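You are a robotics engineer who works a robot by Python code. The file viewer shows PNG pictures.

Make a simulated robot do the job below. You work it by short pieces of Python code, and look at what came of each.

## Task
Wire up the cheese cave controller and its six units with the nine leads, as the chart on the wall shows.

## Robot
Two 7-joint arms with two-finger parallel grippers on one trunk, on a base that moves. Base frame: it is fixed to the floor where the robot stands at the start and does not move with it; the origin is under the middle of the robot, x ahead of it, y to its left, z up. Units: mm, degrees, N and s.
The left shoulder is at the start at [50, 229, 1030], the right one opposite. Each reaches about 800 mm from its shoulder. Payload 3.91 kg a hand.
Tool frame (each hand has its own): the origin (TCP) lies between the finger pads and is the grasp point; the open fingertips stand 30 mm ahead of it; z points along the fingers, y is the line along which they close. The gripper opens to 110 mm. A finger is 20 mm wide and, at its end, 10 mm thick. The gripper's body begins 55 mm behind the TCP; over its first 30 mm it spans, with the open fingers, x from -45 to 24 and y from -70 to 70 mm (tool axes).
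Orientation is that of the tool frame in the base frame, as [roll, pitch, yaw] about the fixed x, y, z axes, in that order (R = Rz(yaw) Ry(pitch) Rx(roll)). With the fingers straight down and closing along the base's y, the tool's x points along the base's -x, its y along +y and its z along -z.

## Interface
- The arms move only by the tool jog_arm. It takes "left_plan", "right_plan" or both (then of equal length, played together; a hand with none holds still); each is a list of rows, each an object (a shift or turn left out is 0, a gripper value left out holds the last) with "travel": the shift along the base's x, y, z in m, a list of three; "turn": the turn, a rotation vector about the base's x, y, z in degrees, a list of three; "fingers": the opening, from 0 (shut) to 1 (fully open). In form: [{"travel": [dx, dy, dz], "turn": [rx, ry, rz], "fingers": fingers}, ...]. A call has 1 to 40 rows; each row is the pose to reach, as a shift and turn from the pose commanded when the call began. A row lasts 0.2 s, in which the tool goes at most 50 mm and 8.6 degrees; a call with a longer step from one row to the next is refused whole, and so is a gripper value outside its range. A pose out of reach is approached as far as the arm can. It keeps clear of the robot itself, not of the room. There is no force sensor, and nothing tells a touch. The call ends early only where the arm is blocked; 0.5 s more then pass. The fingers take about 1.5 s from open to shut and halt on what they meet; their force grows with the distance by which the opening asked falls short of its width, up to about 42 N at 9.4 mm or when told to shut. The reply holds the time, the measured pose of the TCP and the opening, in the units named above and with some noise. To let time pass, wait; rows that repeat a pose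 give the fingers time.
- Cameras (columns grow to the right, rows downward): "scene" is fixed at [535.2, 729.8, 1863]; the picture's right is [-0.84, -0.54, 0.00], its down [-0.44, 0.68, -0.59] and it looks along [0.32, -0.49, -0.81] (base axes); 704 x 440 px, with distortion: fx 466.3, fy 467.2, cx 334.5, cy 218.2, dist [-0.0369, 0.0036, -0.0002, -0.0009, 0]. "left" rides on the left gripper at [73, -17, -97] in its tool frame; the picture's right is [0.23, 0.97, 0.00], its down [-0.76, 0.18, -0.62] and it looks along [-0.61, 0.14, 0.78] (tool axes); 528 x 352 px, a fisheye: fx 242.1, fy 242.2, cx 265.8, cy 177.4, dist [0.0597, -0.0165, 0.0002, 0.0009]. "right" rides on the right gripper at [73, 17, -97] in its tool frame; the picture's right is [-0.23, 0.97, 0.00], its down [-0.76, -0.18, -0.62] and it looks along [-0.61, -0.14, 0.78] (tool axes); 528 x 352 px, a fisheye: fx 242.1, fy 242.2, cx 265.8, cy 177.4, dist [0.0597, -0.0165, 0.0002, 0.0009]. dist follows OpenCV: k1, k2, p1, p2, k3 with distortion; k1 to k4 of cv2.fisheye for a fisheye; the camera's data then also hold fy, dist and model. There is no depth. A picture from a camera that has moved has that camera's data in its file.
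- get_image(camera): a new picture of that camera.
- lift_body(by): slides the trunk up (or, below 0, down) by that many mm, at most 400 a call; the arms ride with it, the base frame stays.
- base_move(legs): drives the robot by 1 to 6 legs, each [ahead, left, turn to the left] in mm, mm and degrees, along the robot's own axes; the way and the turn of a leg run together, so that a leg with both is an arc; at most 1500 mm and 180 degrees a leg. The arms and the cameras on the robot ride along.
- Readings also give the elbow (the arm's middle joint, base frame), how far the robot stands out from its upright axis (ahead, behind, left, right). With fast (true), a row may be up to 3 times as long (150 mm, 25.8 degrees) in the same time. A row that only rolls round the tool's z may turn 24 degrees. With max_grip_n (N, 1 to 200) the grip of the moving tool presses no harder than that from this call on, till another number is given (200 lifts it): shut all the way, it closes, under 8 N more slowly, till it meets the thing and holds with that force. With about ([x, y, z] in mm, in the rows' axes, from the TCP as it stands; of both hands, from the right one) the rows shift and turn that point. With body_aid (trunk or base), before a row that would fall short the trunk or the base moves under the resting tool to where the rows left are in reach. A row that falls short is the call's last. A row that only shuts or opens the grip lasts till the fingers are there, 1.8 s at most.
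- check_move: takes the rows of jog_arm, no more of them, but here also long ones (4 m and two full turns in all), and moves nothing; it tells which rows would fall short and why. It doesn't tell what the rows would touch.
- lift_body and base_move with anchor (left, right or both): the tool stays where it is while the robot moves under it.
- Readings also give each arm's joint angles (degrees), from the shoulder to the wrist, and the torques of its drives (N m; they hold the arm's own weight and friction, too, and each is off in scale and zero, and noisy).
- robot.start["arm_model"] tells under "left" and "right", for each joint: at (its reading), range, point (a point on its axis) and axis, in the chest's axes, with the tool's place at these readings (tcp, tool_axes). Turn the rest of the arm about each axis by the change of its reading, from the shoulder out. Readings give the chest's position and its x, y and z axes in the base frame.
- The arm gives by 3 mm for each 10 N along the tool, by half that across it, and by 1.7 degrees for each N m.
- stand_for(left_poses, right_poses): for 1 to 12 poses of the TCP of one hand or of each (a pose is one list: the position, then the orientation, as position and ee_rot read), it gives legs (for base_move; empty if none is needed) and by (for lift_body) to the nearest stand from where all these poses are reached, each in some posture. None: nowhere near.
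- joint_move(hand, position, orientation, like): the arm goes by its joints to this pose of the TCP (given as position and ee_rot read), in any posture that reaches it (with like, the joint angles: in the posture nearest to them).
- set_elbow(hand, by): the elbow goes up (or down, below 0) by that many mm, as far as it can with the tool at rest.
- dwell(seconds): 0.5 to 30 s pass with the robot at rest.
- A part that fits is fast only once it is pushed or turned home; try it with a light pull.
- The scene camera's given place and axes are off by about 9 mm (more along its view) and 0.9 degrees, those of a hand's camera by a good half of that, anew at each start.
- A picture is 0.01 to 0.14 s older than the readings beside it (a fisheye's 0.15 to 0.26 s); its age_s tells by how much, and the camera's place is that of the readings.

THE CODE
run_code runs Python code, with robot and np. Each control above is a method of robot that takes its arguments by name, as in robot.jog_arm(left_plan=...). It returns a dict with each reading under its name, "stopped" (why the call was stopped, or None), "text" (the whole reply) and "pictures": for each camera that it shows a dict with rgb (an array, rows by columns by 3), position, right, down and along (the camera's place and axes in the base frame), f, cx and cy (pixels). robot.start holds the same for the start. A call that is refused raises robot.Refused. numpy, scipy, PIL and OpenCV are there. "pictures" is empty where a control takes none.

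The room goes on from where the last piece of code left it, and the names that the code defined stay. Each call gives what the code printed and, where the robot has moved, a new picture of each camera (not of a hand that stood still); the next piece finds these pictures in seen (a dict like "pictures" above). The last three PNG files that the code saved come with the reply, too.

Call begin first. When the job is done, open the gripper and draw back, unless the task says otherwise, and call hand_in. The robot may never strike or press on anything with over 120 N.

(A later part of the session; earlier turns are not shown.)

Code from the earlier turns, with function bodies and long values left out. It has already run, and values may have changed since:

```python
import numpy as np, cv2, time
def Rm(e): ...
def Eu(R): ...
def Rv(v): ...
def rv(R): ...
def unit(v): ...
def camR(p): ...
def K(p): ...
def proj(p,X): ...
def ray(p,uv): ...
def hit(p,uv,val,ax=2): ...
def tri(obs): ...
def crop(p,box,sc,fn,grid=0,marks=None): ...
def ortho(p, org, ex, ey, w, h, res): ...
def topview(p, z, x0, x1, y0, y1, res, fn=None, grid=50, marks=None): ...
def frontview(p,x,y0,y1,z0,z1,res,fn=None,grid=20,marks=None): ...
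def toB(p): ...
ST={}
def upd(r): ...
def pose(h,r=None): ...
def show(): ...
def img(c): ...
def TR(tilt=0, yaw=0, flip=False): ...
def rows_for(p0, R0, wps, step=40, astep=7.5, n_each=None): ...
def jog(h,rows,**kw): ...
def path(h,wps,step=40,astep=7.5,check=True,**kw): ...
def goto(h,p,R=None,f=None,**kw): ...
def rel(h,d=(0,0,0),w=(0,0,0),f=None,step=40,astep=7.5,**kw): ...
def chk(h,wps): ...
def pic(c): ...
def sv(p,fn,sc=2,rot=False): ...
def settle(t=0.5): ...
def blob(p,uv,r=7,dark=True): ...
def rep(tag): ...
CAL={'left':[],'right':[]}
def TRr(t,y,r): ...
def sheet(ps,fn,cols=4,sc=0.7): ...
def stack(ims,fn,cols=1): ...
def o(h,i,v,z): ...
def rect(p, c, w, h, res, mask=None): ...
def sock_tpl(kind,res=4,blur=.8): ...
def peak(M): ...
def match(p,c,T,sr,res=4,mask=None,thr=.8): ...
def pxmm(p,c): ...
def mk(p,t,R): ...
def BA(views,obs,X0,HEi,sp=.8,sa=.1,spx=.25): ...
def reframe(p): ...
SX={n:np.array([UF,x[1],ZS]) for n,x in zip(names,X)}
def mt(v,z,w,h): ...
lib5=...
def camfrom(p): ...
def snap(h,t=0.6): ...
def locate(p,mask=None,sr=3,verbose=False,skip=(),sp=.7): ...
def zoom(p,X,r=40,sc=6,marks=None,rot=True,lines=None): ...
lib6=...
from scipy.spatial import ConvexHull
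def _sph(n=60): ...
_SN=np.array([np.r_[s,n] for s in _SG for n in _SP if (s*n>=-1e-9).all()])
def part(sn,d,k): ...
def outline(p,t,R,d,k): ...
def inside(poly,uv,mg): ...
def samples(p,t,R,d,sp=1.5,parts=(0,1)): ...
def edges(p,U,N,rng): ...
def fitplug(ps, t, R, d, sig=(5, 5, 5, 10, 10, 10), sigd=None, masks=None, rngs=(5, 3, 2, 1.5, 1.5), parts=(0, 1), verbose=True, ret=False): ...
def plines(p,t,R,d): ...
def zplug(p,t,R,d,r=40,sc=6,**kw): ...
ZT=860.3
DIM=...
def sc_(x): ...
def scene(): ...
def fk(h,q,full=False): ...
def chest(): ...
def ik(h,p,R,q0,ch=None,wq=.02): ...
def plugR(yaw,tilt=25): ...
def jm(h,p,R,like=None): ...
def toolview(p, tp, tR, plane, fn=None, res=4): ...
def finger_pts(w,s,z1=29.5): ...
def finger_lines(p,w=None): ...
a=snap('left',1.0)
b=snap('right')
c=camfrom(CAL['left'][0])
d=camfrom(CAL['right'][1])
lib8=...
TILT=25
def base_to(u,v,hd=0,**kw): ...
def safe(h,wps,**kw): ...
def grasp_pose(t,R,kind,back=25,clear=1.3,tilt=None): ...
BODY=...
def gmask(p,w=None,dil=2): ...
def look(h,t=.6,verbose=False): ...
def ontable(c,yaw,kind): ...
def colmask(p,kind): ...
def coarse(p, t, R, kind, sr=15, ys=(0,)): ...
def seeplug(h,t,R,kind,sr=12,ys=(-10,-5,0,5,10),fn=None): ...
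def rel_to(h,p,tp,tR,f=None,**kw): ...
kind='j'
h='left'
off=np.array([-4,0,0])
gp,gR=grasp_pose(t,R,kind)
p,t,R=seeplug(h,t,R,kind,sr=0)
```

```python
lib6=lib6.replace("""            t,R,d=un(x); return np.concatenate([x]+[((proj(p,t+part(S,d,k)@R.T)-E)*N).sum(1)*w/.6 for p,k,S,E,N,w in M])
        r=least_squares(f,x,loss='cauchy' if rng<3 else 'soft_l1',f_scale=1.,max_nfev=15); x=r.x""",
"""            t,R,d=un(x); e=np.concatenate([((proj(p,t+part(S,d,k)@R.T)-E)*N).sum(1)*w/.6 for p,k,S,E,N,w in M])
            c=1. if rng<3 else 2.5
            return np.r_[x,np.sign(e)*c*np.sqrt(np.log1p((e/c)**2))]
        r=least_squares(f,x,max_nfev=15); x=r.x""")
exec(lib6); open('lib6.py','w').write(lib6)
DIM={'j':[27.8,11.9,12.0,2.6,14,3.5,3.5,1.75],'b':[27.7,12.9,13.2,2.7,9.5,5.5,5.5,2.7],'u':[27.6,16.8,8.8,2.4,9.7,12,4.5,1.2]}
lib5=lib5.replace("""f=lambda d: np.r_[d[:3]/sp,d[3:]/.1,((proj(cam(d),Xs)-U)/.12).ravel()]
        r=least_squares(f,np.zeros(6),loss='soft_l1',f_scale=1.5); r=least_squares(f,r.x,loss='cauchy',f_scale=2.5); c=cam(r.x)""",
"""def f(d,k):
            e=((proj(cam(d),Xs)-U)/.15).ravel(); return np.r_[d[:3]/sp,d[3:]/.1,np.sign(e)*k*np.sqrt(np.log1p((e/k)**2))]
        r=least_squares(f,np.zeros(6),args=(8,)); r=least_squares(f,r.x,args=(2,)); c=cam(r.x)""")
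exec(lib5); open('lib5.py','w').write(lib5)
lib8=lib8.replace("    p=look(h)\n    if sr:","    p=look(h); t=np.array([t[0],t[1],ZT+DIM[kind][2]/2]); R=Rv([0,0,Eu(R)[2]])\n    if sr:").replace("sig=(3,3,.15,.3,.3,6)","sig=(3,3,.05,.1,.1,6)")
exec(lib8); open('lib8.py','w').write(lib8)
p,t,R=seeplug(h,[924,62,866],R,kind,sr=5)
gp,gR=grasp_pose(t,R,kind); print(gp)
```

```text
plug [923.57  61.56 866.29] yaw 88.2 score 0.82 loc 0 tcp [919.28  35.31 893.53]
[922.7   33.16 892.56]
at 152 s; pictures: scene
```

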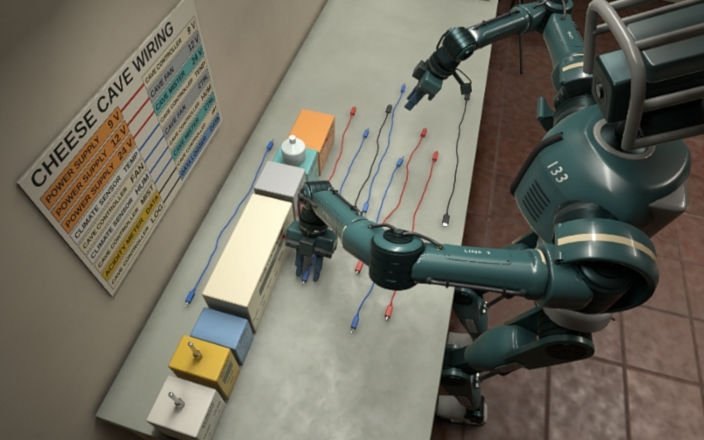

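```python
rel(h,(0.5,-2.2,-0.7)); settle(); p0=look(h,0)
rel(h,f=0); settle(); print('open',ST[h+'_opening'])
p1=look(h); print(p0['tp'],p1['tp'],p1['n'])
rel(h,(-15,0,40),step=15); p2=look(h); print(p2['tp'],p2['n'],ST[h+'_opening'])
def nominal_inhand(kind,back=25,clear=1.3,tilt=None):
    tilt=TILT if tilt is None else tilt
    t,R=np.array([0,0,ZT+DIM[kind][2]/2]),np.eye(3); gp,gR=grasp_pose(t,R,kind,back,clear,tilt); return gR.T@(t-gp),gR.T@R
def world(p,ih): return p['tp']+p['tR']@ih[0],p['tR']@ih[1]
ih=nominal_inhand(kind); print(ih)
stack([zplug(p,*world(p,ih),DIM[kind],45,8) for p in(p1,p2)],'a.png',2)
```

```text
open 10.6
[918.88  33.24 891.88] [918.88  33.24 891.83] 0
[904.89  32.68 931.34] 7 10.6
(array([-14.64,   0.  ,  35.81]), array([[-0.91,  0.  , -0.42],
       [ 0.  ,  1.  ,  0.  ],
       [ 0.42,  0.  , -0.91]]))
at 157 s; pictures: scene, left, a.png
```

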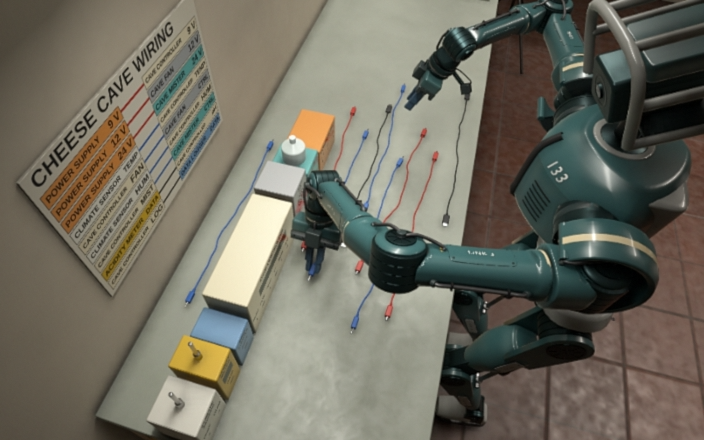

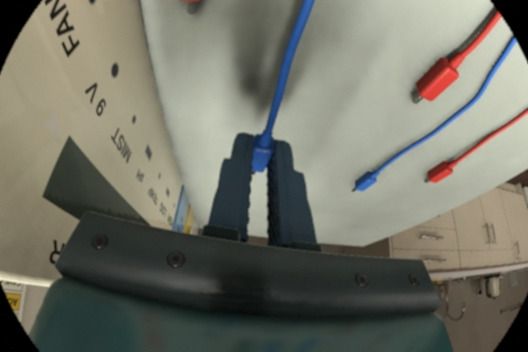

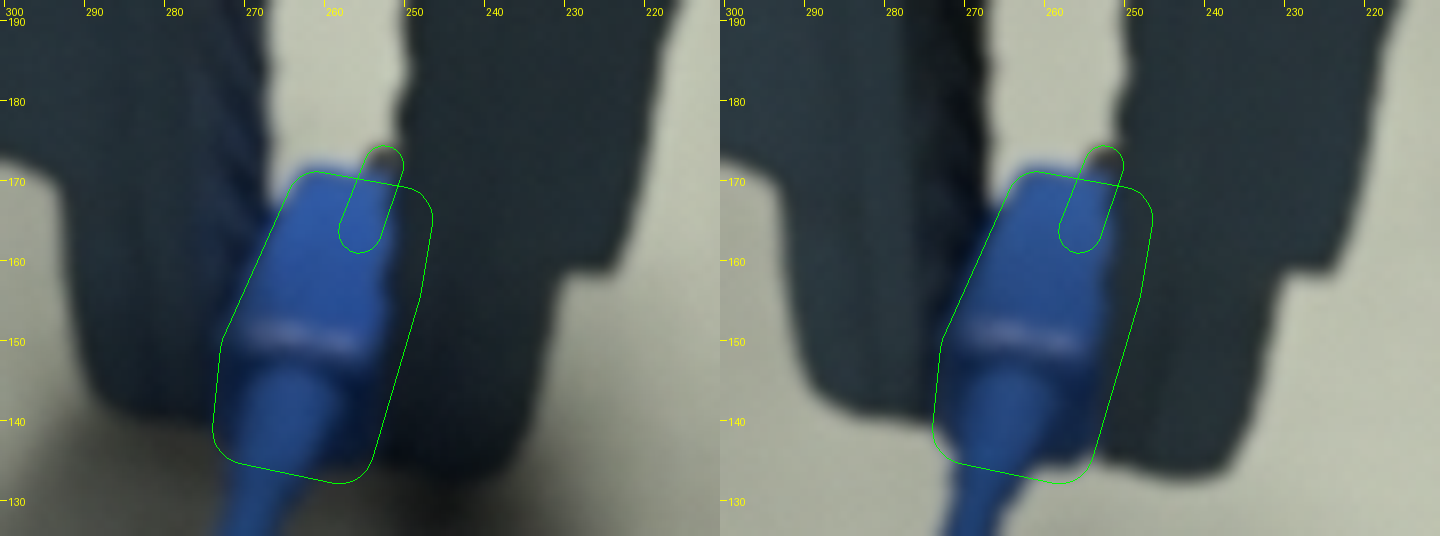

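```python
goto('left',[885,33,960],TR(25,88),step=20)
base_to(365,215)
def ins_pose(n,ih,kind,gap):
    # tool pose with the pin's tip 'gap' mm before the socket
    tR=ih[1].T; tp=SX[n]-[DIM[kind][4]+gap,0,0]-tR@ih[0]; return tp,tR
tp,tR=ins_pose('sHUM',ih,kind,25); print(tp)
safe('left',[([890,394,960],TR(25,0)),(tp,tR)],step=20)
for yaw,pp in((75,[915,300,935]),(60,[900,320,935])):
    print(chk('right',[([850,100,1020],TR(35,50)),(pp,TR(40,yaw))])['text'])
show()
sc=scene(); topview(sc,866,540,1280,-850,500,1.1,'a.png',grid=50)
```

```text
chest [ 364.72  212.85 1204.2 ]
[917.93 394.09 926.45]
every row is in reach
every row is in reach
left [915.81 393.64 925.8 ] [ 179.9    25.   -179.93] open 10.6 q [101.9, 33.3, -125.7, 96.0, 70.3, -49.6, 73.3] elb [ 675.04  599.11 1245.4 ]
right [ 775.98 -103.18 1049.5 ] [-180.     24.8   179.97] open 24.0 q [98.2, 81.1, -94.1, 130.2, 74.4, -76.3, 51.5] elb [ 487.3  -319.94 1211.2 ]
base [366.21 213.67] 0.57 chest [ 365.39  211.93 1200.2 ] out [575.0, 295.0, 459.0, 595.0] t 164.8
at 165 s; pictures: scene, right, left, a.png
```

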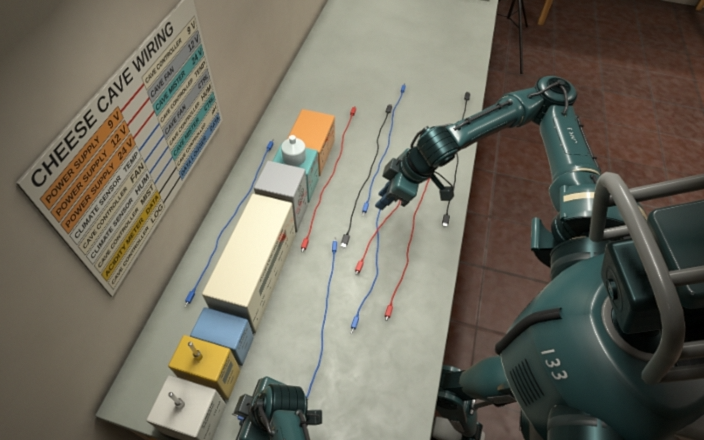

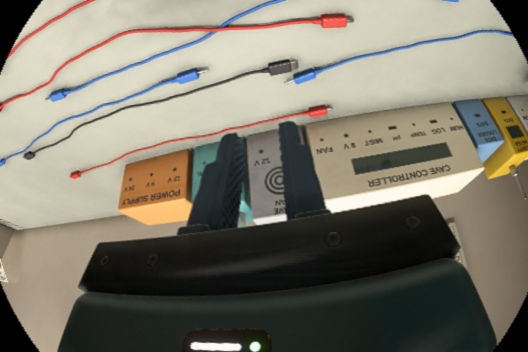

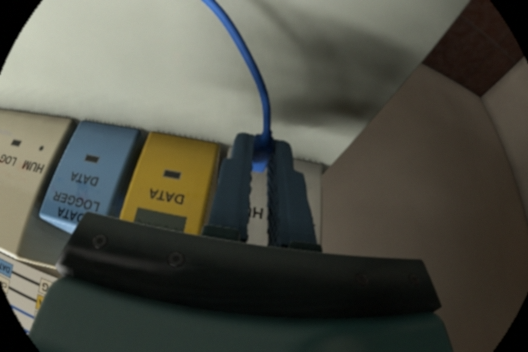

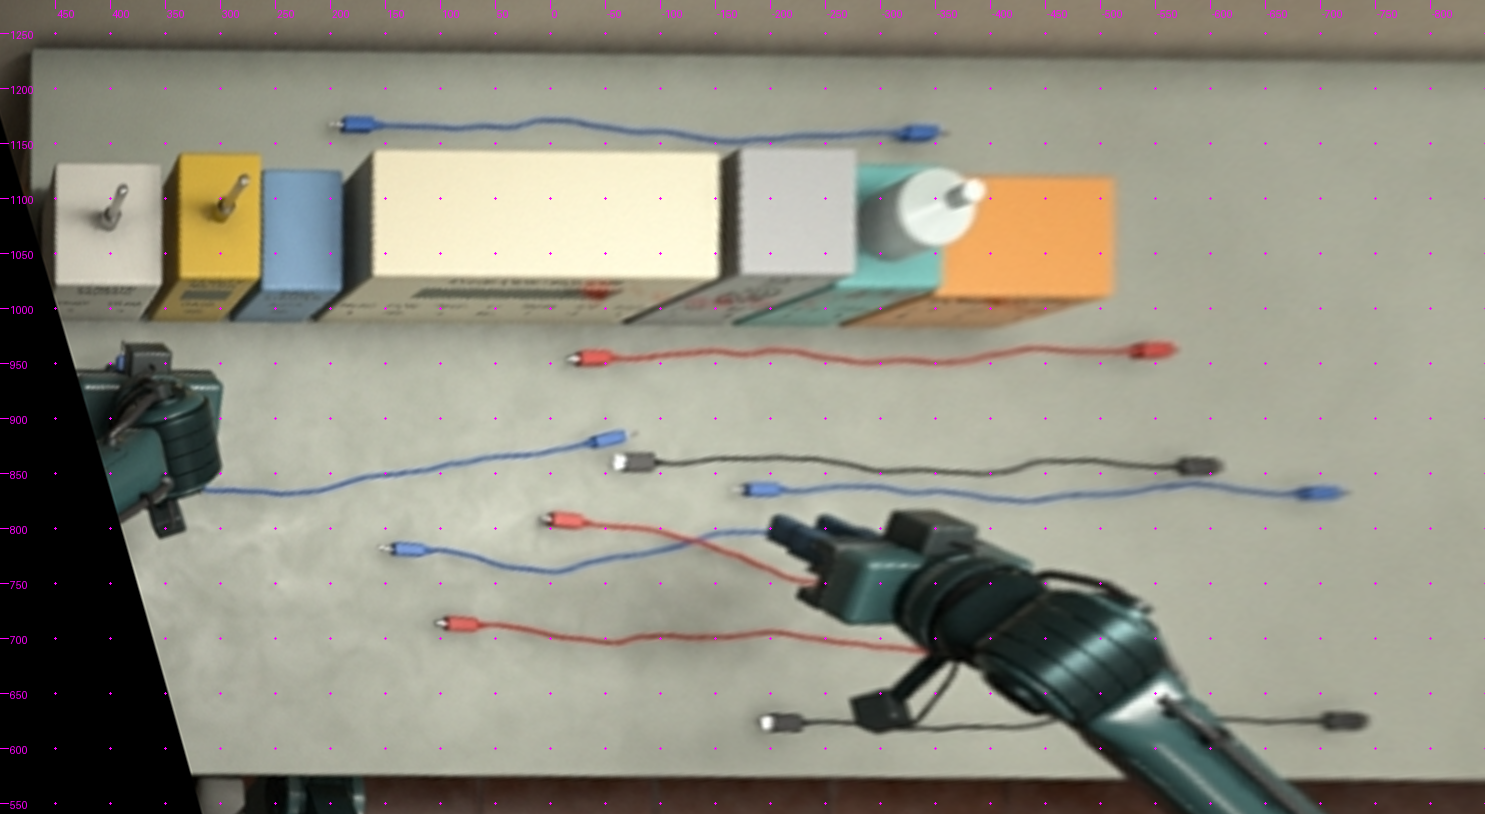

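```python
safe('right',[([830,100,1020],TR(35,50),0.05),([895,305,930],TR(35,78))])
po=look('right',1.0,True); pi=look('left',0,True); show()
t,R=world(pi,ih)
stack([zplug(p,t,R,DIM[kind],45,8) for p in(pi,po)],'a.png',2)
```

```text
loc 10 / 10 d [ 0.15 -0.44 -0.73 -0.09 -0.04  0.09] med 0.16
loc 3 / 3 d [-0.23 -1.39  0.81 -0.01 -0.02 -0.04] med 0.09
left [916.12 393.65 925.5 ] [ 179.9    25.   -179.93] open 10.6 q [101.6, 33.2, -125.7, 95.8, 70.1, -49.5, 73.4] elb [ 677.09  603.31 1244.7 ]
right [895.17 304.87 930.9 ] [ 179.9    34.9  -102.13] open 5.9 q [78.2, 11.3, -94.0, 72.0, 93.1, -47.4, -21.3] elb [ 716.72  -52.4  1138.6 ]
base [366.21 213.67] 0.57 chest [ 364.46  213.03 1202.3 ] out [583.0, 295.0, 459.0, 333.0] t 169.0
at 169 s; pictures: scene, right, a.png
```

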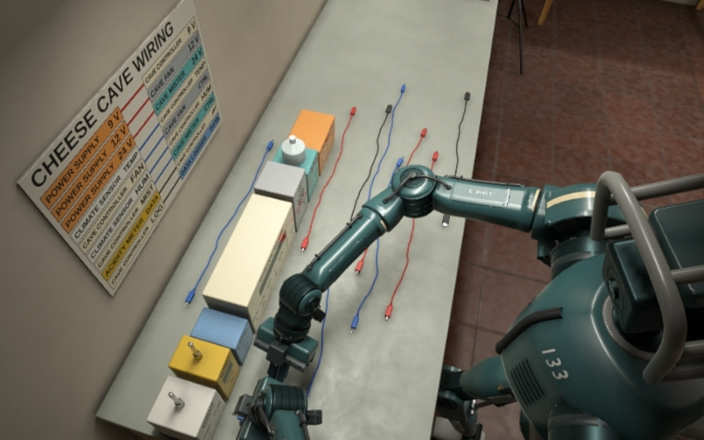

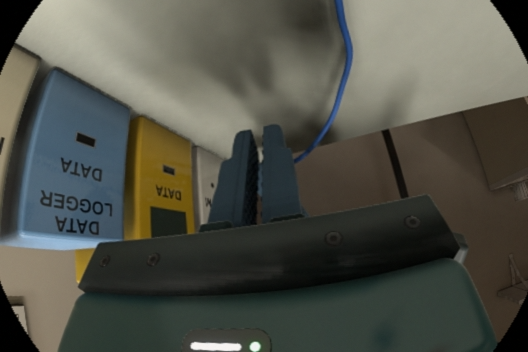

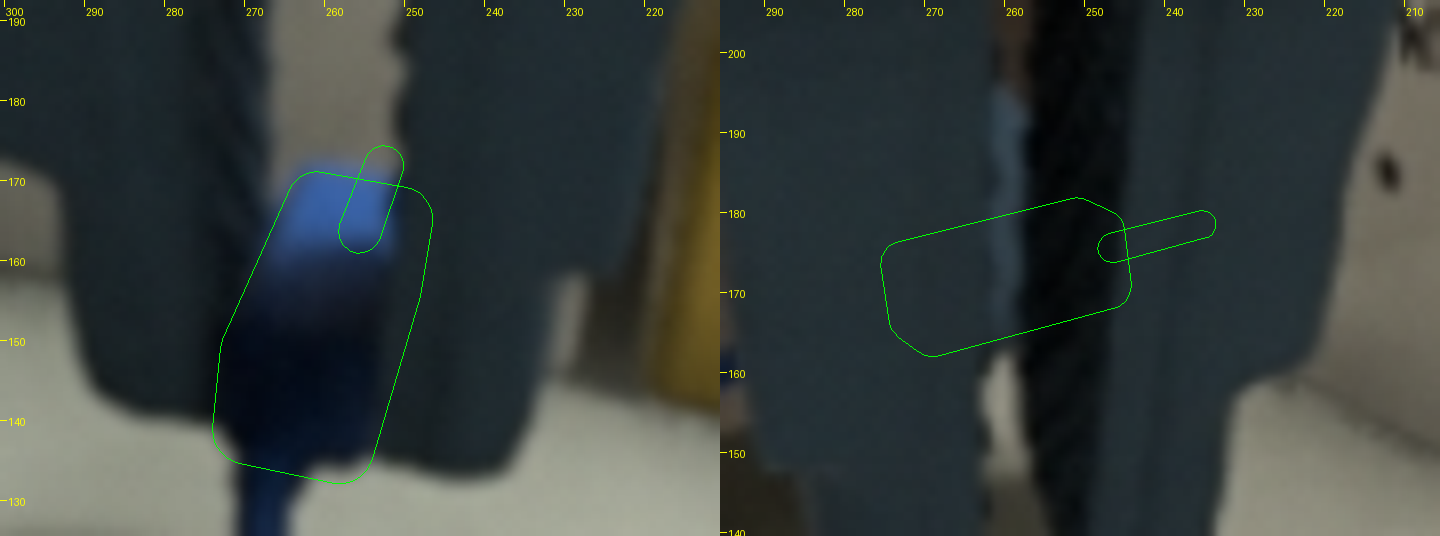

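```python
rel('right',(-3,-5,0),f=1)
po=look('right',1.5,True); pi=look('left',0,True)
t,R=world(pi,ih)
stack([zplug(p,t,R,DIM[kind],45,8,marks=[SX['sHUM']]) for p in(pi,po)],'a.png',2); print(pi.get('feat'))
```

```text
loc 5 / 5 d [ 0.08  0.64  0.01 -0.03 -0.04  0.1 ] med 0.11
loc 6 / 6 d [-0.11 -1.43  0.68 -0.11 -0.02  0.02] med 0.12
[('aDATA', np.float64(0.18)), ('aDATAL', np.float64(0.11)), ('aDATAL', np.float64(0.13)), ('cHUM', np.float64(0.09)), ('cHUML', np.float64(0.04)), ('cHUML', np.float64(0.14))]
at 172 s; pictures: scene, right, a.png
```

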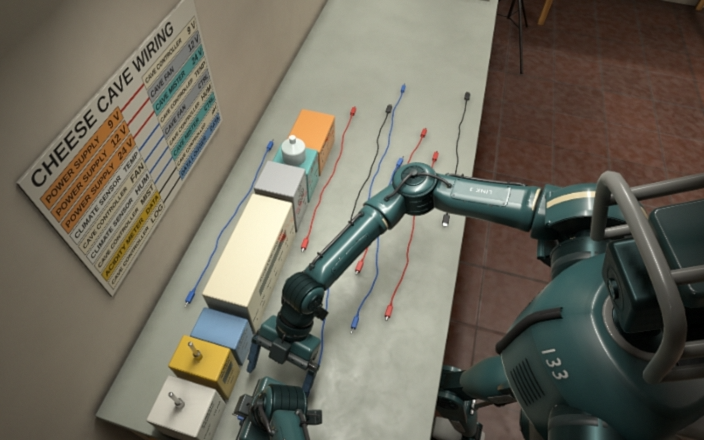

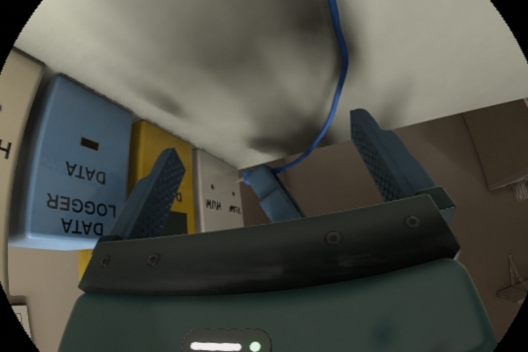

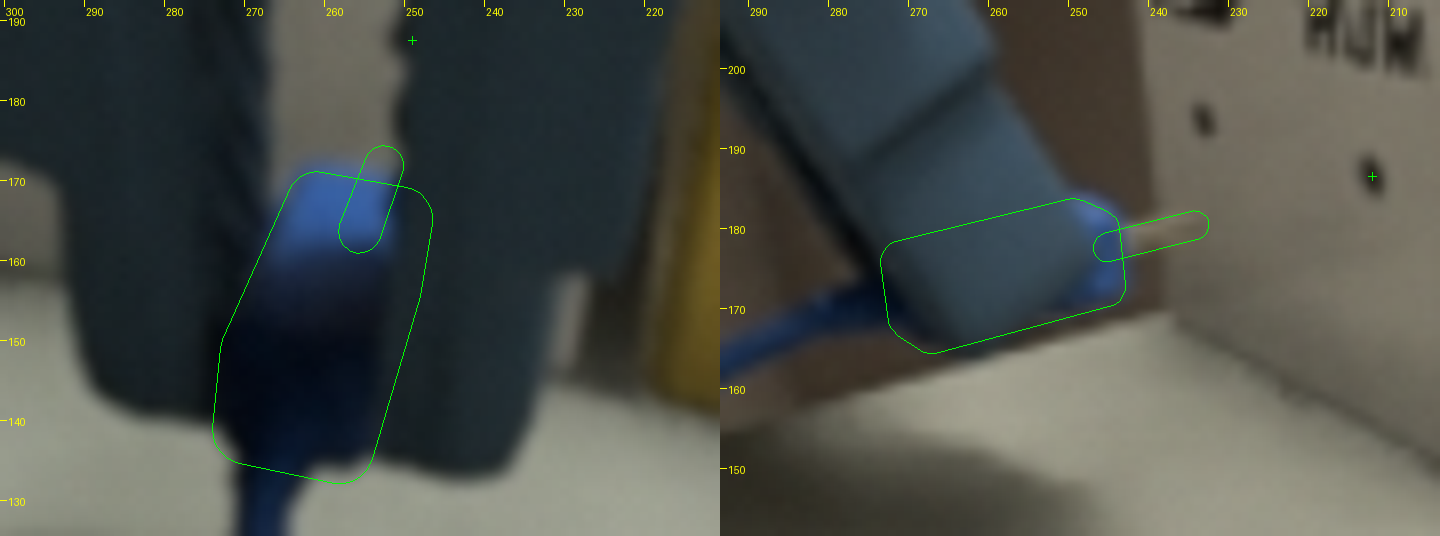

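```python
def fit_inhand(ps,ih,kind,sig=(.8,.3,.5,.5,1.,.5),verbose=True):
    # pictures of the holding hand's own camera, all put into the tool frame
    qs=[];ms=[]
    for p in ps:
        q=dict(p); q['tp']=np.zeros(3); q['tR']=np.eye(3); q=camfrom(q); qs.append(q)
        # only the finger on the camera's side hides the plug
        m=np.zeros((352,528),np.uint8); L=finger_lines(q); sel=L[:2] if p['h']=='left' else L[2:]
        for l in sel: cv2.fillPoly(m,[proj(q,l).round().astype(np.int32)],1)
        ms.append(cv2.dilate(m,np.ones((5,5),np.uint8)))
    t,R,d=fitplug(qs,ih[0],ih[1],DIM[kind],sig=sig,masks=ms,parts=(0,),rngs=(3,2,1.5),verbose=False)
    if verbose: print('in hand shift',ih[1].T@(t-ih[0]),'turn',rv(ih[1].T@R))
    return t,R
ih0=nominal_inhand(kind,25,0.65)
ih=fit_inhand([p2],ih0,kind)
def tipw(p,ih,kind): t,R=world(p,ih); return t+R[:,0]*DIM[kind][4],R
def servo(h,n,ih,kind,gap,tol=.35,it=6,off=(0,0,0)):
    for i in range(it):
        p=look(h); tip,R=tipw(p,ih,kind); e=SX[n]+off-[gap,0,0]-tip; w=rv(R.T)
        print(' servo',e,w,'n',p['n'])
        if p['n']<4: raise RuntimeError('no fix')
        if abs(e[0])<1.2 and np.hypot(e[1],e[2])<tol and np.linalg.norm(w)<1: break
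        if i==it-1: break
        if np.linalg.norm(w)<.6: w=w*0
        d=e-(Rv(w)-np.eye(3))@(tip-p['tp'])
        if abs(d[0])<.8: d[0]=0
        rel(h,d,w,step=10)
    return p
pi=servo('left','sHUM',ih,kind,3.5)
po=look('right',0,True); t,R=world(pi,ih)
stack([zplug(p2,*world(p2,ih),DIM[kind],30,10)]+[zplug(p,t,R,DIM[kind],30,10,marks=[SX['sHUM']]) for p in(pi,po)]+[zoom(po,t-5*R[:,0],30,10)],'a.png',2)
```

```text
in hand shift [ 0.19 -0.09 -0.16] turn [-0.03  0.63 -0.01]
 servo [22.59  1.87 -0.62] [ 0.05 -0.61 -0.13] n 6
 servo [-0.92 -0.7  -0.13] [-0.09 -0.22  0.28] n 7
 servo [-0.16 -0.55 -0.12] [-0.08 -0.33  0.28] n 7
 servo [-0.22 -0.47  0.97] [-0.09 -0.32  0.29] n 7
 servo [-0.31 -0.42 -0.34] [-0.07 -0.32  0.31] n 7
 servo [-0.3  -0.43 -0.29] [-0.08 -0.32  0.31] n 7
loc 5 / 5 d [ 0.09  0.67 -0.   -0.05 -0.04  0.1 ] med 0.16
at 178 s; pictures: scene, left, a.png
```

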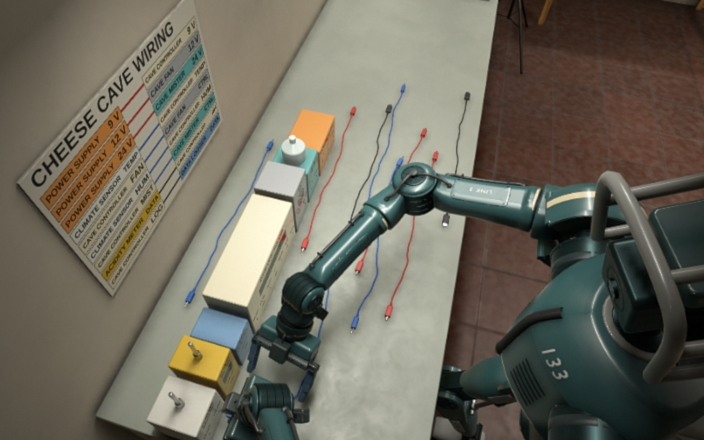

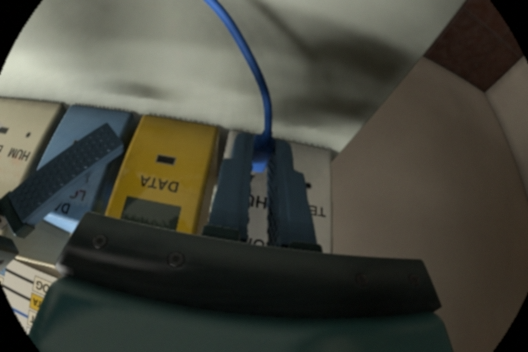

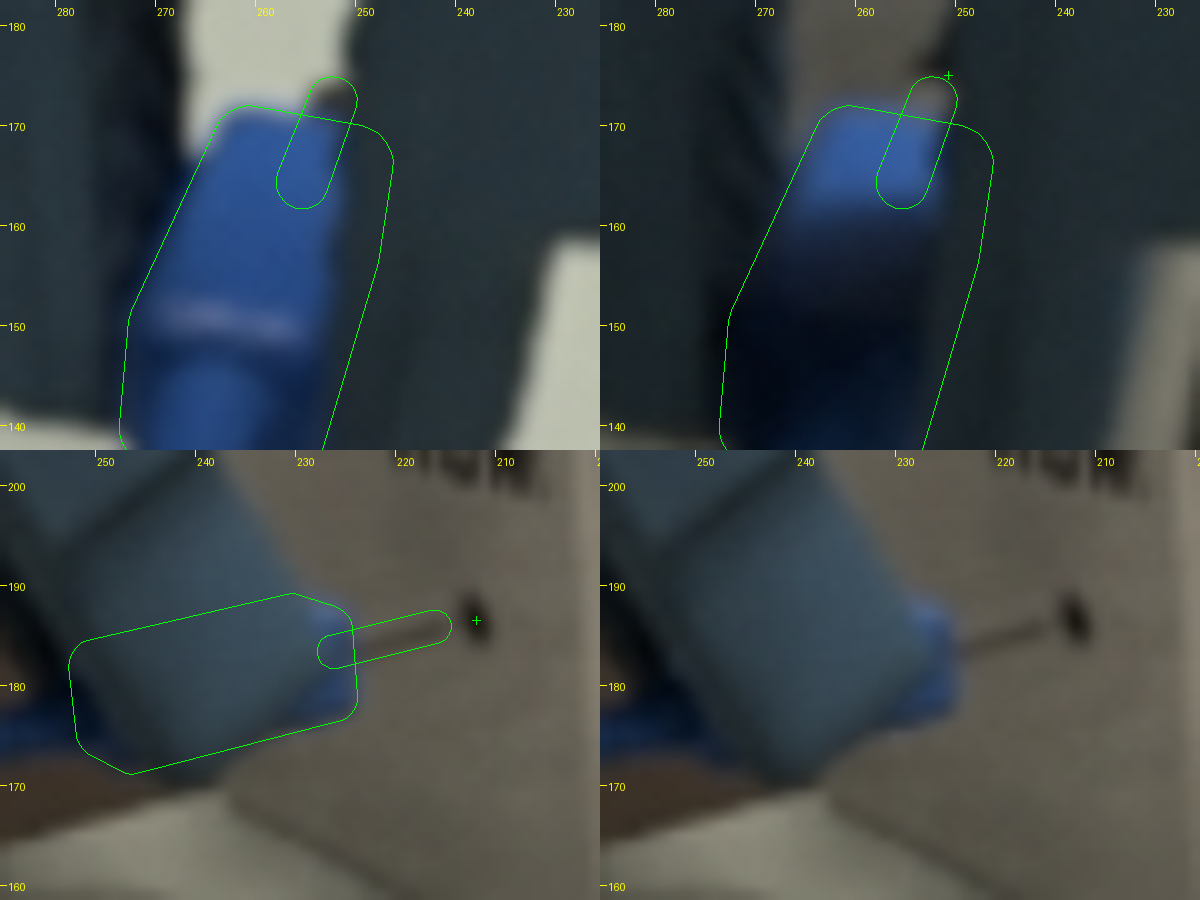

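```python
def depth(h,n,ih,kind,t=.6):
    p=look(h,t); tip,R=tipw(p,ih,kind); e=tip-SX[n]
    return p,e
def wrench(h,tau0):
    c,C=chest(); P_,R_,pts,axs=fk(h,ST[h+'_joint angles'],True); J=np.cross(axs,P_-pts)/1000
    d=np.array(ST[h+'_joint torques'])-tau0; return C@np.linalg.lstsq(J,d,rcond=None)[0]
tau0=np.array(ST['left_joint torques']); ims=[]; cmd=-3.2
for stp in (5,3,3):
    rel('left',(stp,0,0),step=1.5); cmd+=stp
    p,e=depth('left','sHUM',ih,kind); po=look('right',0); print('cmd',round(cmd,1),'tip',e,'n',p['n'],'F',wrench('left',tau0),ST['left_opening'])
    ims.append(zoom(po,SX['sHUM']-[15,0,0],40,6,marks=[SX['sHUM'],SX['sTEMP']]))
    if cmd-e[0]>3: break
stack(ims,'a.png',3)
```

```text
cmd 1.8 tip [ 1.48 -0.84  0.23] n 6 F [ 2.25 -2.98 -0.89] 10.6
cmd 4.8 tip [ 3.84 -0.34  0.  ] n 6 F [ 3.02 -1.18 -0.26] 10.6
cmd 7.8 tip [ 6.1  -0.26  0.08] n 7 F [ 3.42 -1.26 -0.54] 10.6
at 182 s; pictures: scene, left, a.png
```

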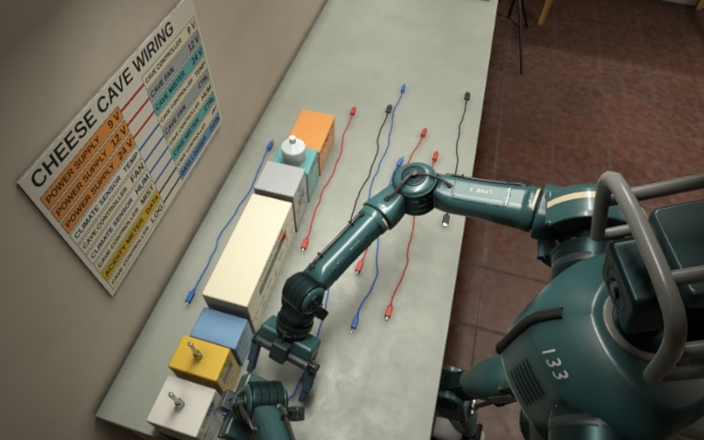

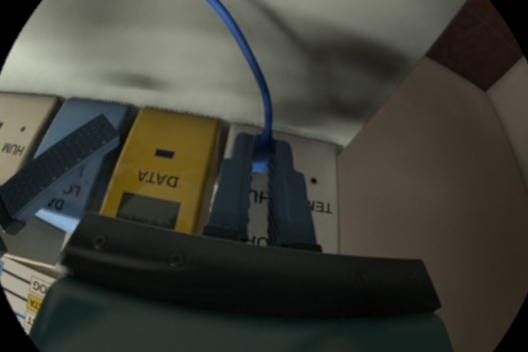

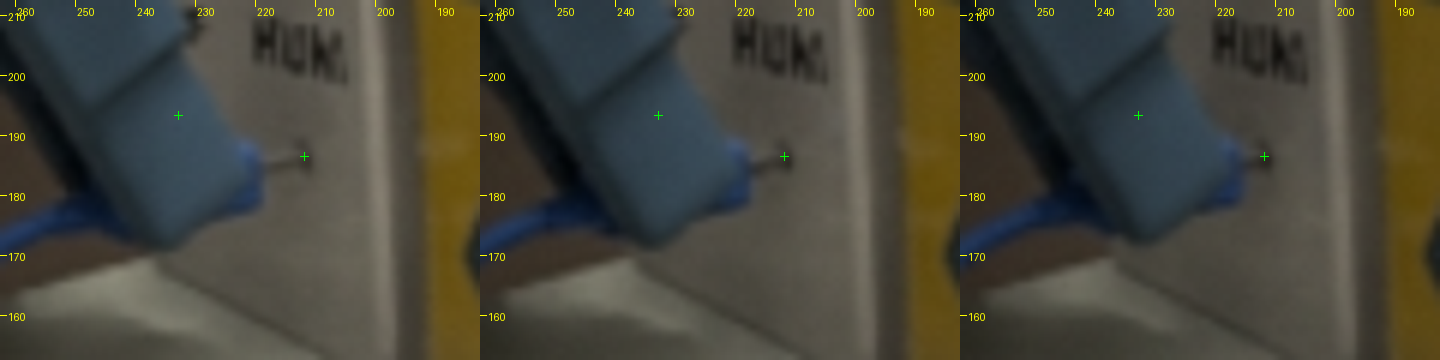

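```python
ims=[]
for stp in (3,3,2,2,2,2):
    rel('left',(stp,0,0),step=1.5); cmd+=stp
    p,e=depth('left','sHUM',ih,kind); po=look('right',0); F=wrench('left',tau0); print('cmd',round(cmd,1),'tip',e,'n',p['n'],'F',F,ST['left_opening'])
    ims.append(zoom(po,SX['sHUM']-[15,0,0],40,6,marks=[SX['sHUM'],SX['sTEMP']]))
    if F[0]>18: break
stack(ims,'a.png',3)
```

```text
cmd 10.8 tip [ 7.68 -0.24  0.07] n 7 F [ 5.51 -1.49 -0.78] 10.6
cmd 13.8 tip [ 8.66 -0.2   0.17] n 7 F [ 9.63 -3.04 -1.76] 10.6
cmd 15.8 tip [ 9.55 -0.23  0.1 ] n 7 F [12.62 -3.17 -2.32] 10.6
cmd 17.8 tip [12.81 -0.21  0.14] n 7 F [ 9.54 -2.33 -2.57] 10.6
cmd 19.8 tip [13.69 -0.21  0.08] n 7 F [13.37 -3.46 -2.73] 10.6
cmd 21.8 tip [13.69 -0.22  0.06] n 7 F [16.09 -2.47 -2.08] 10.6
at 190 s; pictures: scene, left, a.png
```

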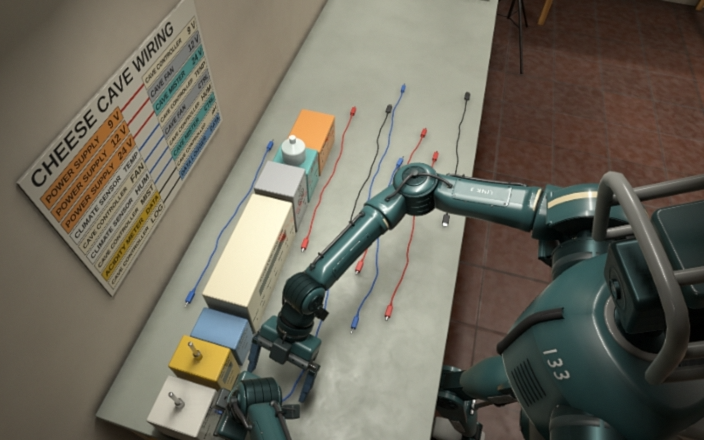

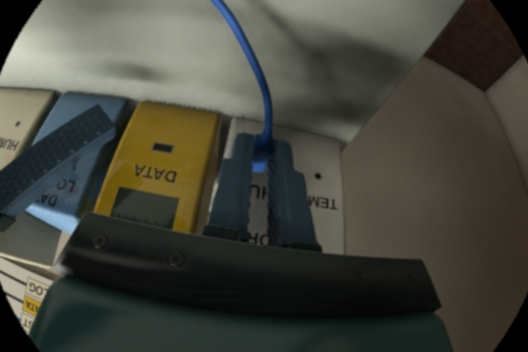

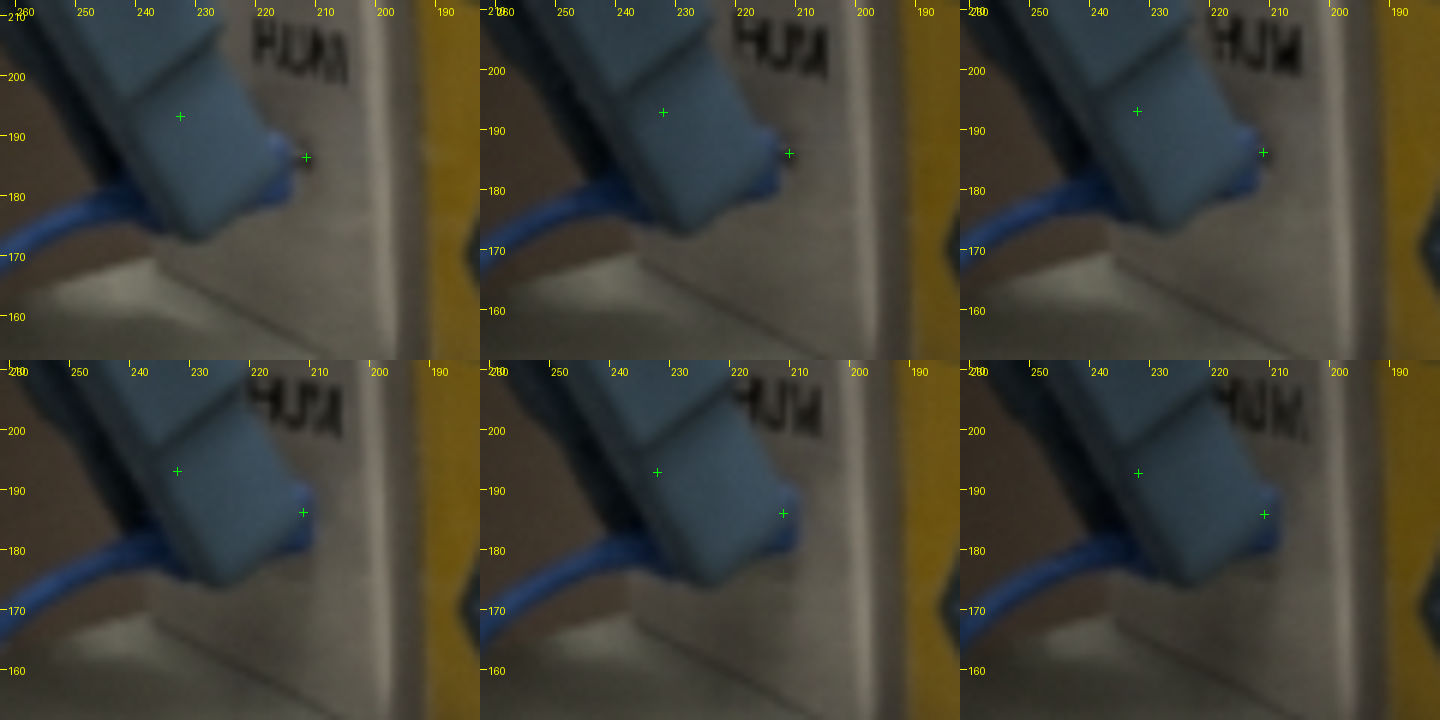

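```python
for stp in (-8,-2):
    rel('left',(stp,0,0),step=3); cmd+=stp
    p,e=depth('left','sHUM',ih,kind); F=wrench('left',tau0); print('cmd',round(cmd,1),'tip',e,'n',p['n'],'F',F)
rel('left',(2,0,0)); rel('left',f=22/110); settle()
p,e=depth('left','sHUM',ih,kind); print(e,ST['left_opening'])
rel('left',(-8,0,30),step=10); 
pi=look('left'); po=look('right',0)
seat=lambda n:(SX[n].copy(),np.eye(3))
stack([zplug(p,*seat('sHUM'),DIM[kind],45,8) for p in(pi,po)],'a.png',2)
```

```text
cmd 13.8 tip [13.73 -0.22  0.12] n 7 F [ 1.4  -2.64  2.04]
cmd 11.8 tip [13.74 -0.23  0.15] n 7 F [-3.5  -1.95  3.07]
[13.08 -0.58  0.89] 21.6
at 196 s; pictures: scene, left, a.png
```

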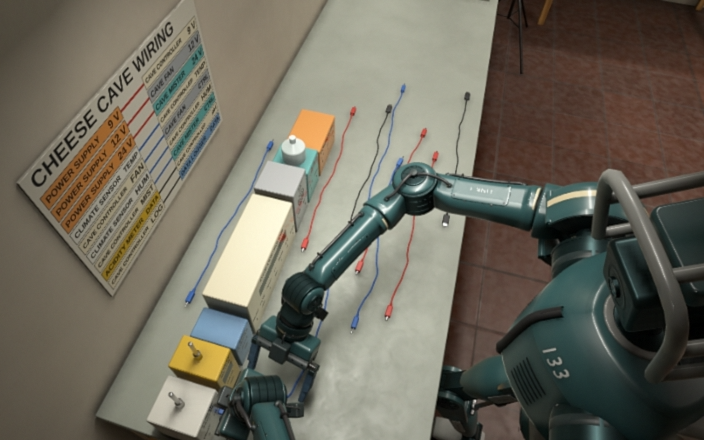

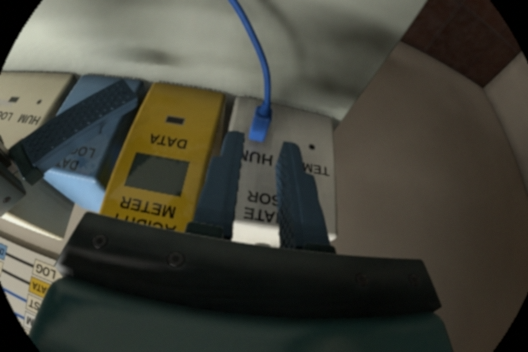

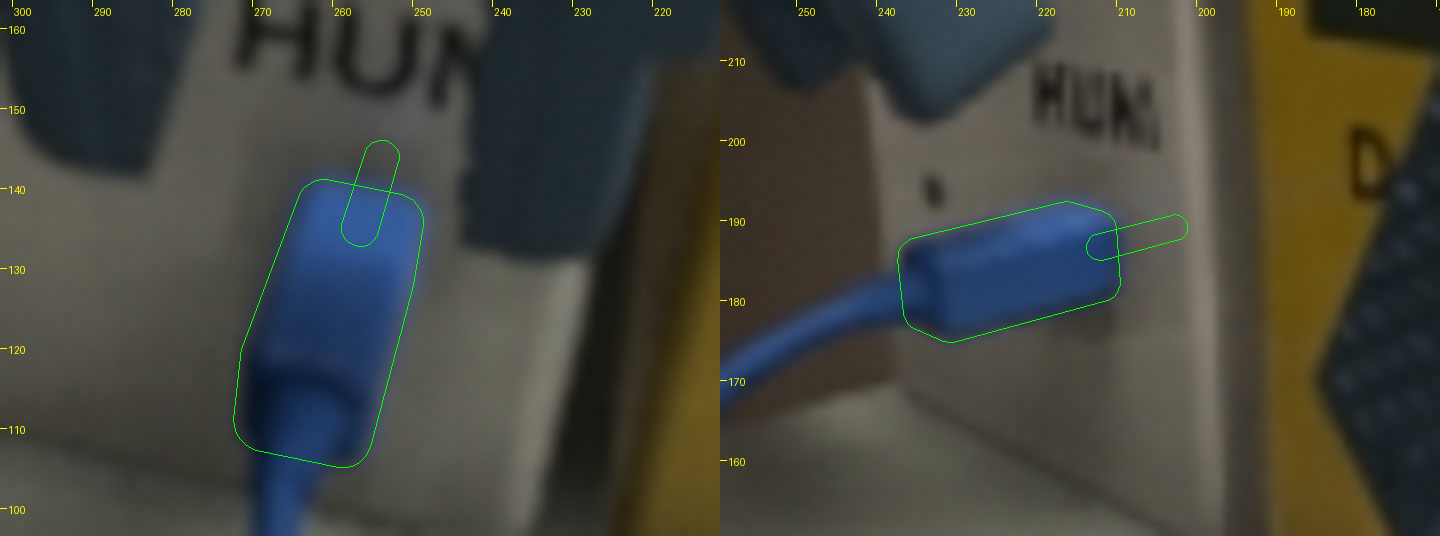

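```python
lib9=r'''
DONE={}
def park(h,du=420,dv=300,z=1060,f=None):
    c,C=chest(); p,R=pose(h); s=1 if h=='left' else -1
    wps=[]
    if p[2]<990: wps.append(([min(p[0],900),p[1],1000],R))
    wps.append(([c[0]+du,c[1]+s*dv,z],TR(25,0),f)); safe(h,wps)
def hover(h,c,yaw,kind,w=28,up=35,sr=14,ys=(-16,-8,0,8,16),via=None,tilt=None,off=(0,0,0)):
    t,R=ontable(c,yaw,kind); gp,gR=grasp_pose(t,R,kind,tilt=tilt); gp=gp+off; p0,R0=pose(h)
    wps=[]
    if p0[2]<960: wps.append(([min(p0[0],915),p0[1],970],R0))
    if via is not None: wps+=via
    a=gp+[0,0,100]; wps+=[(a,gR,w/110),(gp+[0,0,up],gR)]
    safe(h,wps)
    p,t,R=seeplug(h,t,R,kind,sr,ys); zplug(p,t,R,DIM[kind],60,6).save('a.png')
    return p,t,R
def grab(h,p,t,R,kind,off=(0,0,0),lift=(0,0,40),tilt=None,back=25):
    gp,gR=grasp_pose(t,R,kind,back,tilt=tilt)
    rel_to(h,p,gp+off+[0,0,7],gR,step=15)
    for i in range(4):
        p,t,R=seeplug(h,t,R,kind,sr=5 if i==0 else 0,ys=(0,)); gp,gR=grasp_pose(t,R,kind,back,tilt=tilt)
        e=gR.T@(gp+off-p['tp']); e=Rv([0,0,-Eu(R)[2]])@(gp+off-p['tp']); a=np.linalg.norm(rv(gR@p['tR'].T))
        if abs(e[0])<1.3 and abs(e[1])<2 and abs(e[2])<.8 and a<3 or i==3: break
        rel_to(h,p,gp+off,gR if a>1.5 else p['tR'],step=5)
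    # the plug in the hand, as the fingers will centre it
    Rz=Rv([0,0,np.degrees(np.arctan2(-p['tR'][1,0],-p['tR'][0,0]))]); d=Rz.T@(t-p['tp']); d[1]=0
    ih0=(p['tR'].T@Rz@d,p['tR'].T@Rz); print('residual',e,'turn',round(a,1))
    rel(h,f=0); settle(); rel(h,lift,step=15); p2=snap(h)
    print('opening',ST[h+'_opening']); assert abs(ST[h+'_opening']-DIM[kind][1]+1.3)<1.6,'bad grip'
    ih=fit_inhand([p2],ih0,kind); zplug(p2,*world(p2,ih),DIM[kind],30,10).save('b.png')
    return ih
def ins_pose(n,ih,kind,gap):
    tR=ih[1].T; tp=SX[n]-[DIM[kind][4]+gap,0,0]-tR@ih[0]; return tp,tR
def tipw(p,ih,kind): t,R=world(p,ih); return t+R[:,0]*DIM[kind][4],R
def look2(h,t=.6):
    p=snap(h,t); c=locate(p,gmask(p),skip=tuple(DONE))
    if c['n']<3: raise RuntimeError('no fix')
    return c
def servo(h,n,ih,kind,gap,tol=.5,it=7,off=(0,0,0)):
    for i in range(it):
        p=look2(h); tip,R=tipw(p,ih,kind); e=SX[n]+off-[gap,0,0]-tip; w=rv(R.T)
        print(' servo',e,w,'n',p['n'])
        if abs(e[0])<1.2 and np.hypot(e[1],e[2])<tol and np.linalg.norm(w)<1: break
        if i==it-1: break
        if np.linalg.norm(w)<.6: w=w*0
        d=e-(Rv(w)-np.eye(3))@(tip-p['tp'])
        if abs(d[0])<.8: d[0]=0
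        rel(h,d,w,step=10)
    return p
def depth(h,n,ih,kind,t=.6):
    p=look2(h,t); tip,R=tipw(p,ih,kind); return p,tip-SX[n]
def approach(h,n,ih,kind,via=None):
    tp,tR=ins_pose(n,ih,kind,14)
    safe(h,(via or [])+[(tp+[-12,0,35],tR),(tp,tR)],step=22)
    p=snap(h); ih2=fit_inhand([p],ih,kind,sig=(.3,.1,.3,.2,1.,.2))
    zplug(p,*world(p,ih),DIM[kind],30,10).save('c.png')
    return ih2
def push(h,n,ih,kind,fmax=24):
    L=DIM[kind][4]
    p=servo(h,n,ih,kind,3.); cmd=(tipw(p,ih,kind)[0]-SX[n])[0]; tau0=np.array(ST[h+'_joint torques']); last=-9; home=False
    for i,stp in enumerate([5,3]+[3]*12):
        if last>L-1.6: stp=2
        rel(h,(stp,0,0),step=1.5); cmd+=stp
        p,e=depth(h,n,ih,kind); F=wrench(h,tau0); print(' cmd',round(cmd,1),'tip',e,'n',p['n'],'F',F)
        if e[0]>L-1.5 and e[0]-last<.35 and cmd-e[0]>6: home=True; break
        if (e[0]<2 and cmd-e[0]>4.5) or F[0]>fmax or cmd-e[0]>14: break
        last=e[0]
    rel(h,(e[0]-cmd,0,0),step=3)
    return home,e
def release(h,n,ih,kind,gap=10):
    tau0=np.array(ST[h+'_joint torques']); p,e0=depth(h,n,ih,kind)
    rel(h,(-2,0,0)); p,e=depth(h,n,ih,kind); print(' pull test: moved',round(e[0]-e0[0],2),'F',wrench(h,tau0)); rel(h,(2,0,0))
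    if e[0]-e0[0]<-.6: print('NOT HELD'); return False
    rel(h,f=(DIM[kind][1]+gap)/110); settle(); rel(h,(-8,0,32),step=10); DONE[n]=kind
    p=look2(h); t,R,d=fitplug([p],SX[n],np.eye(3),DIM[kind],sig=(2,.2,.2,3,1,1),masks=[gmask(p)],parts=(0,),rngs=(2,1.5),verbose=False)
    print(' seated',n,t-SX[n],rv(R)); zplug(p,SX[n],np.eye(3),DIM[kind],45,8).save('a.png'); return True
def overview(fn='a.png',v0=-850):
    sc=scene(); topview(sc,866,540,1280,v0,500,1.1,fn,grid=50); return sc
'''
exec(lib9); open('lib9.py','w').write(lib9); DONE['sHUM']='j'
safe('right',[([870,250,1020],TR(35,70))]); park('right',f=.25); park('left')
base_to(365,10); sc=overview()
```

```text
chest [ 366.08    5.71 1198.9 ]
at 204 s; pictures: scene, right, left, a.png
```

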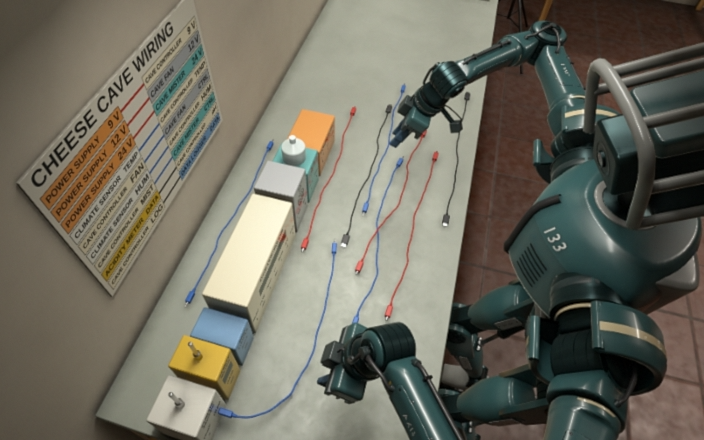

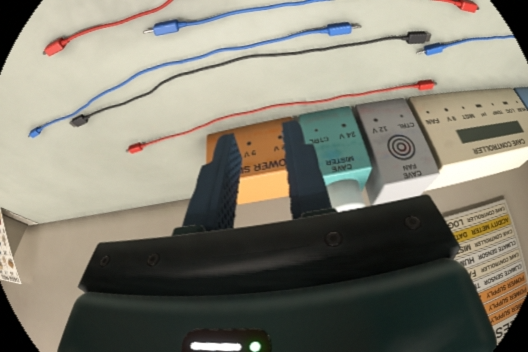

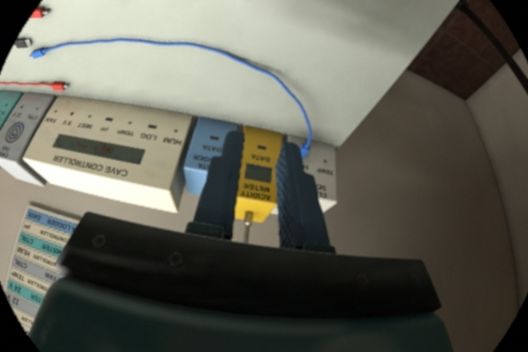

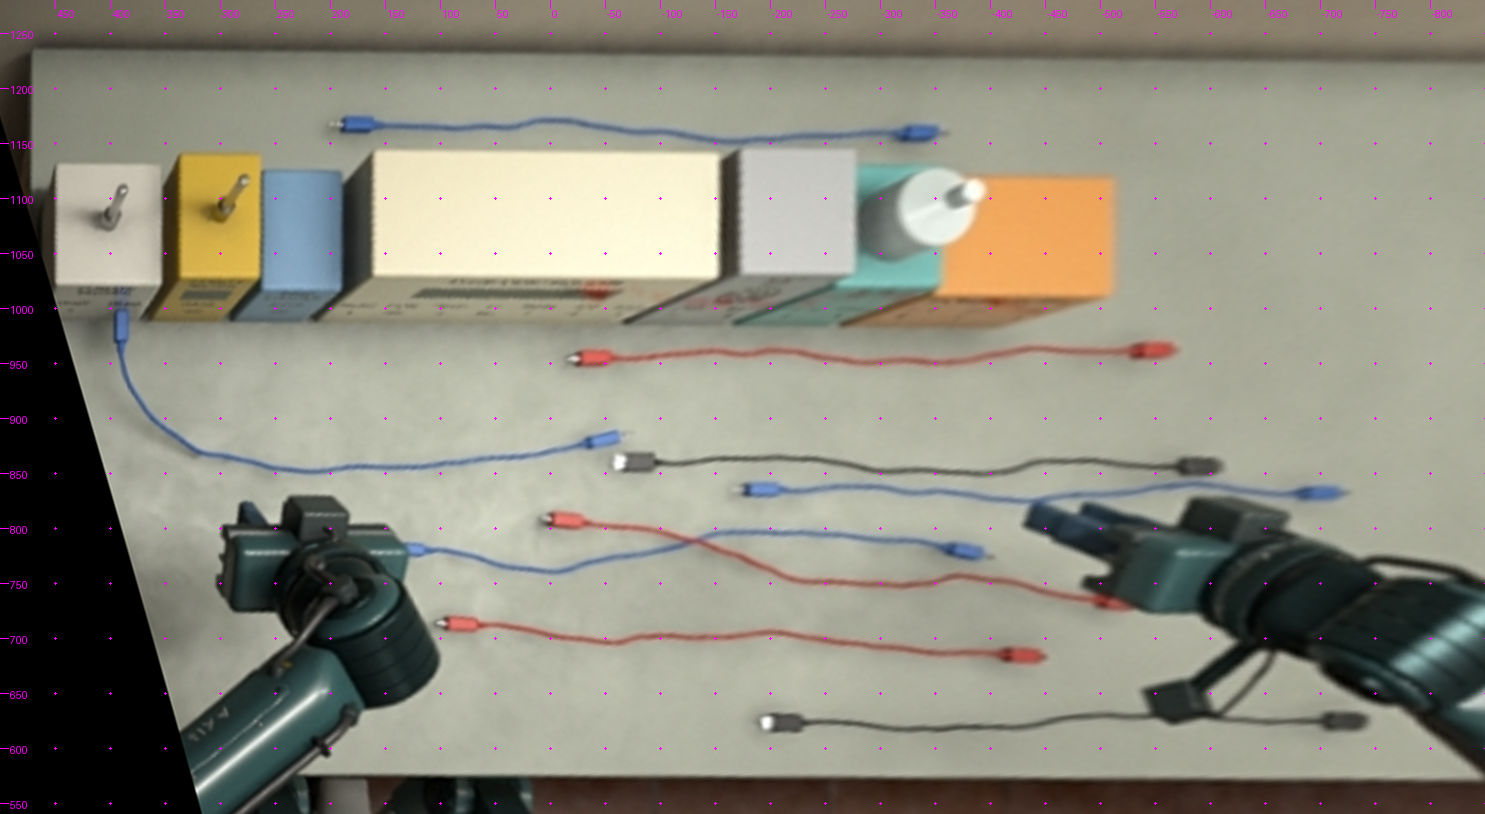

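```python
h='left';kind='j'
p,t,R=hover(h,[881,-48],-76,kind,w=25,via=[([840,120,1020],TR(25,-40))])
```

```text
plug [884.18 -62.52 866.3 ] yaw -77.5 score 0.8 loc 12 tcp [878.02 -37.17 931.64]
at 207 s; pictures: scene, left, a.png
```

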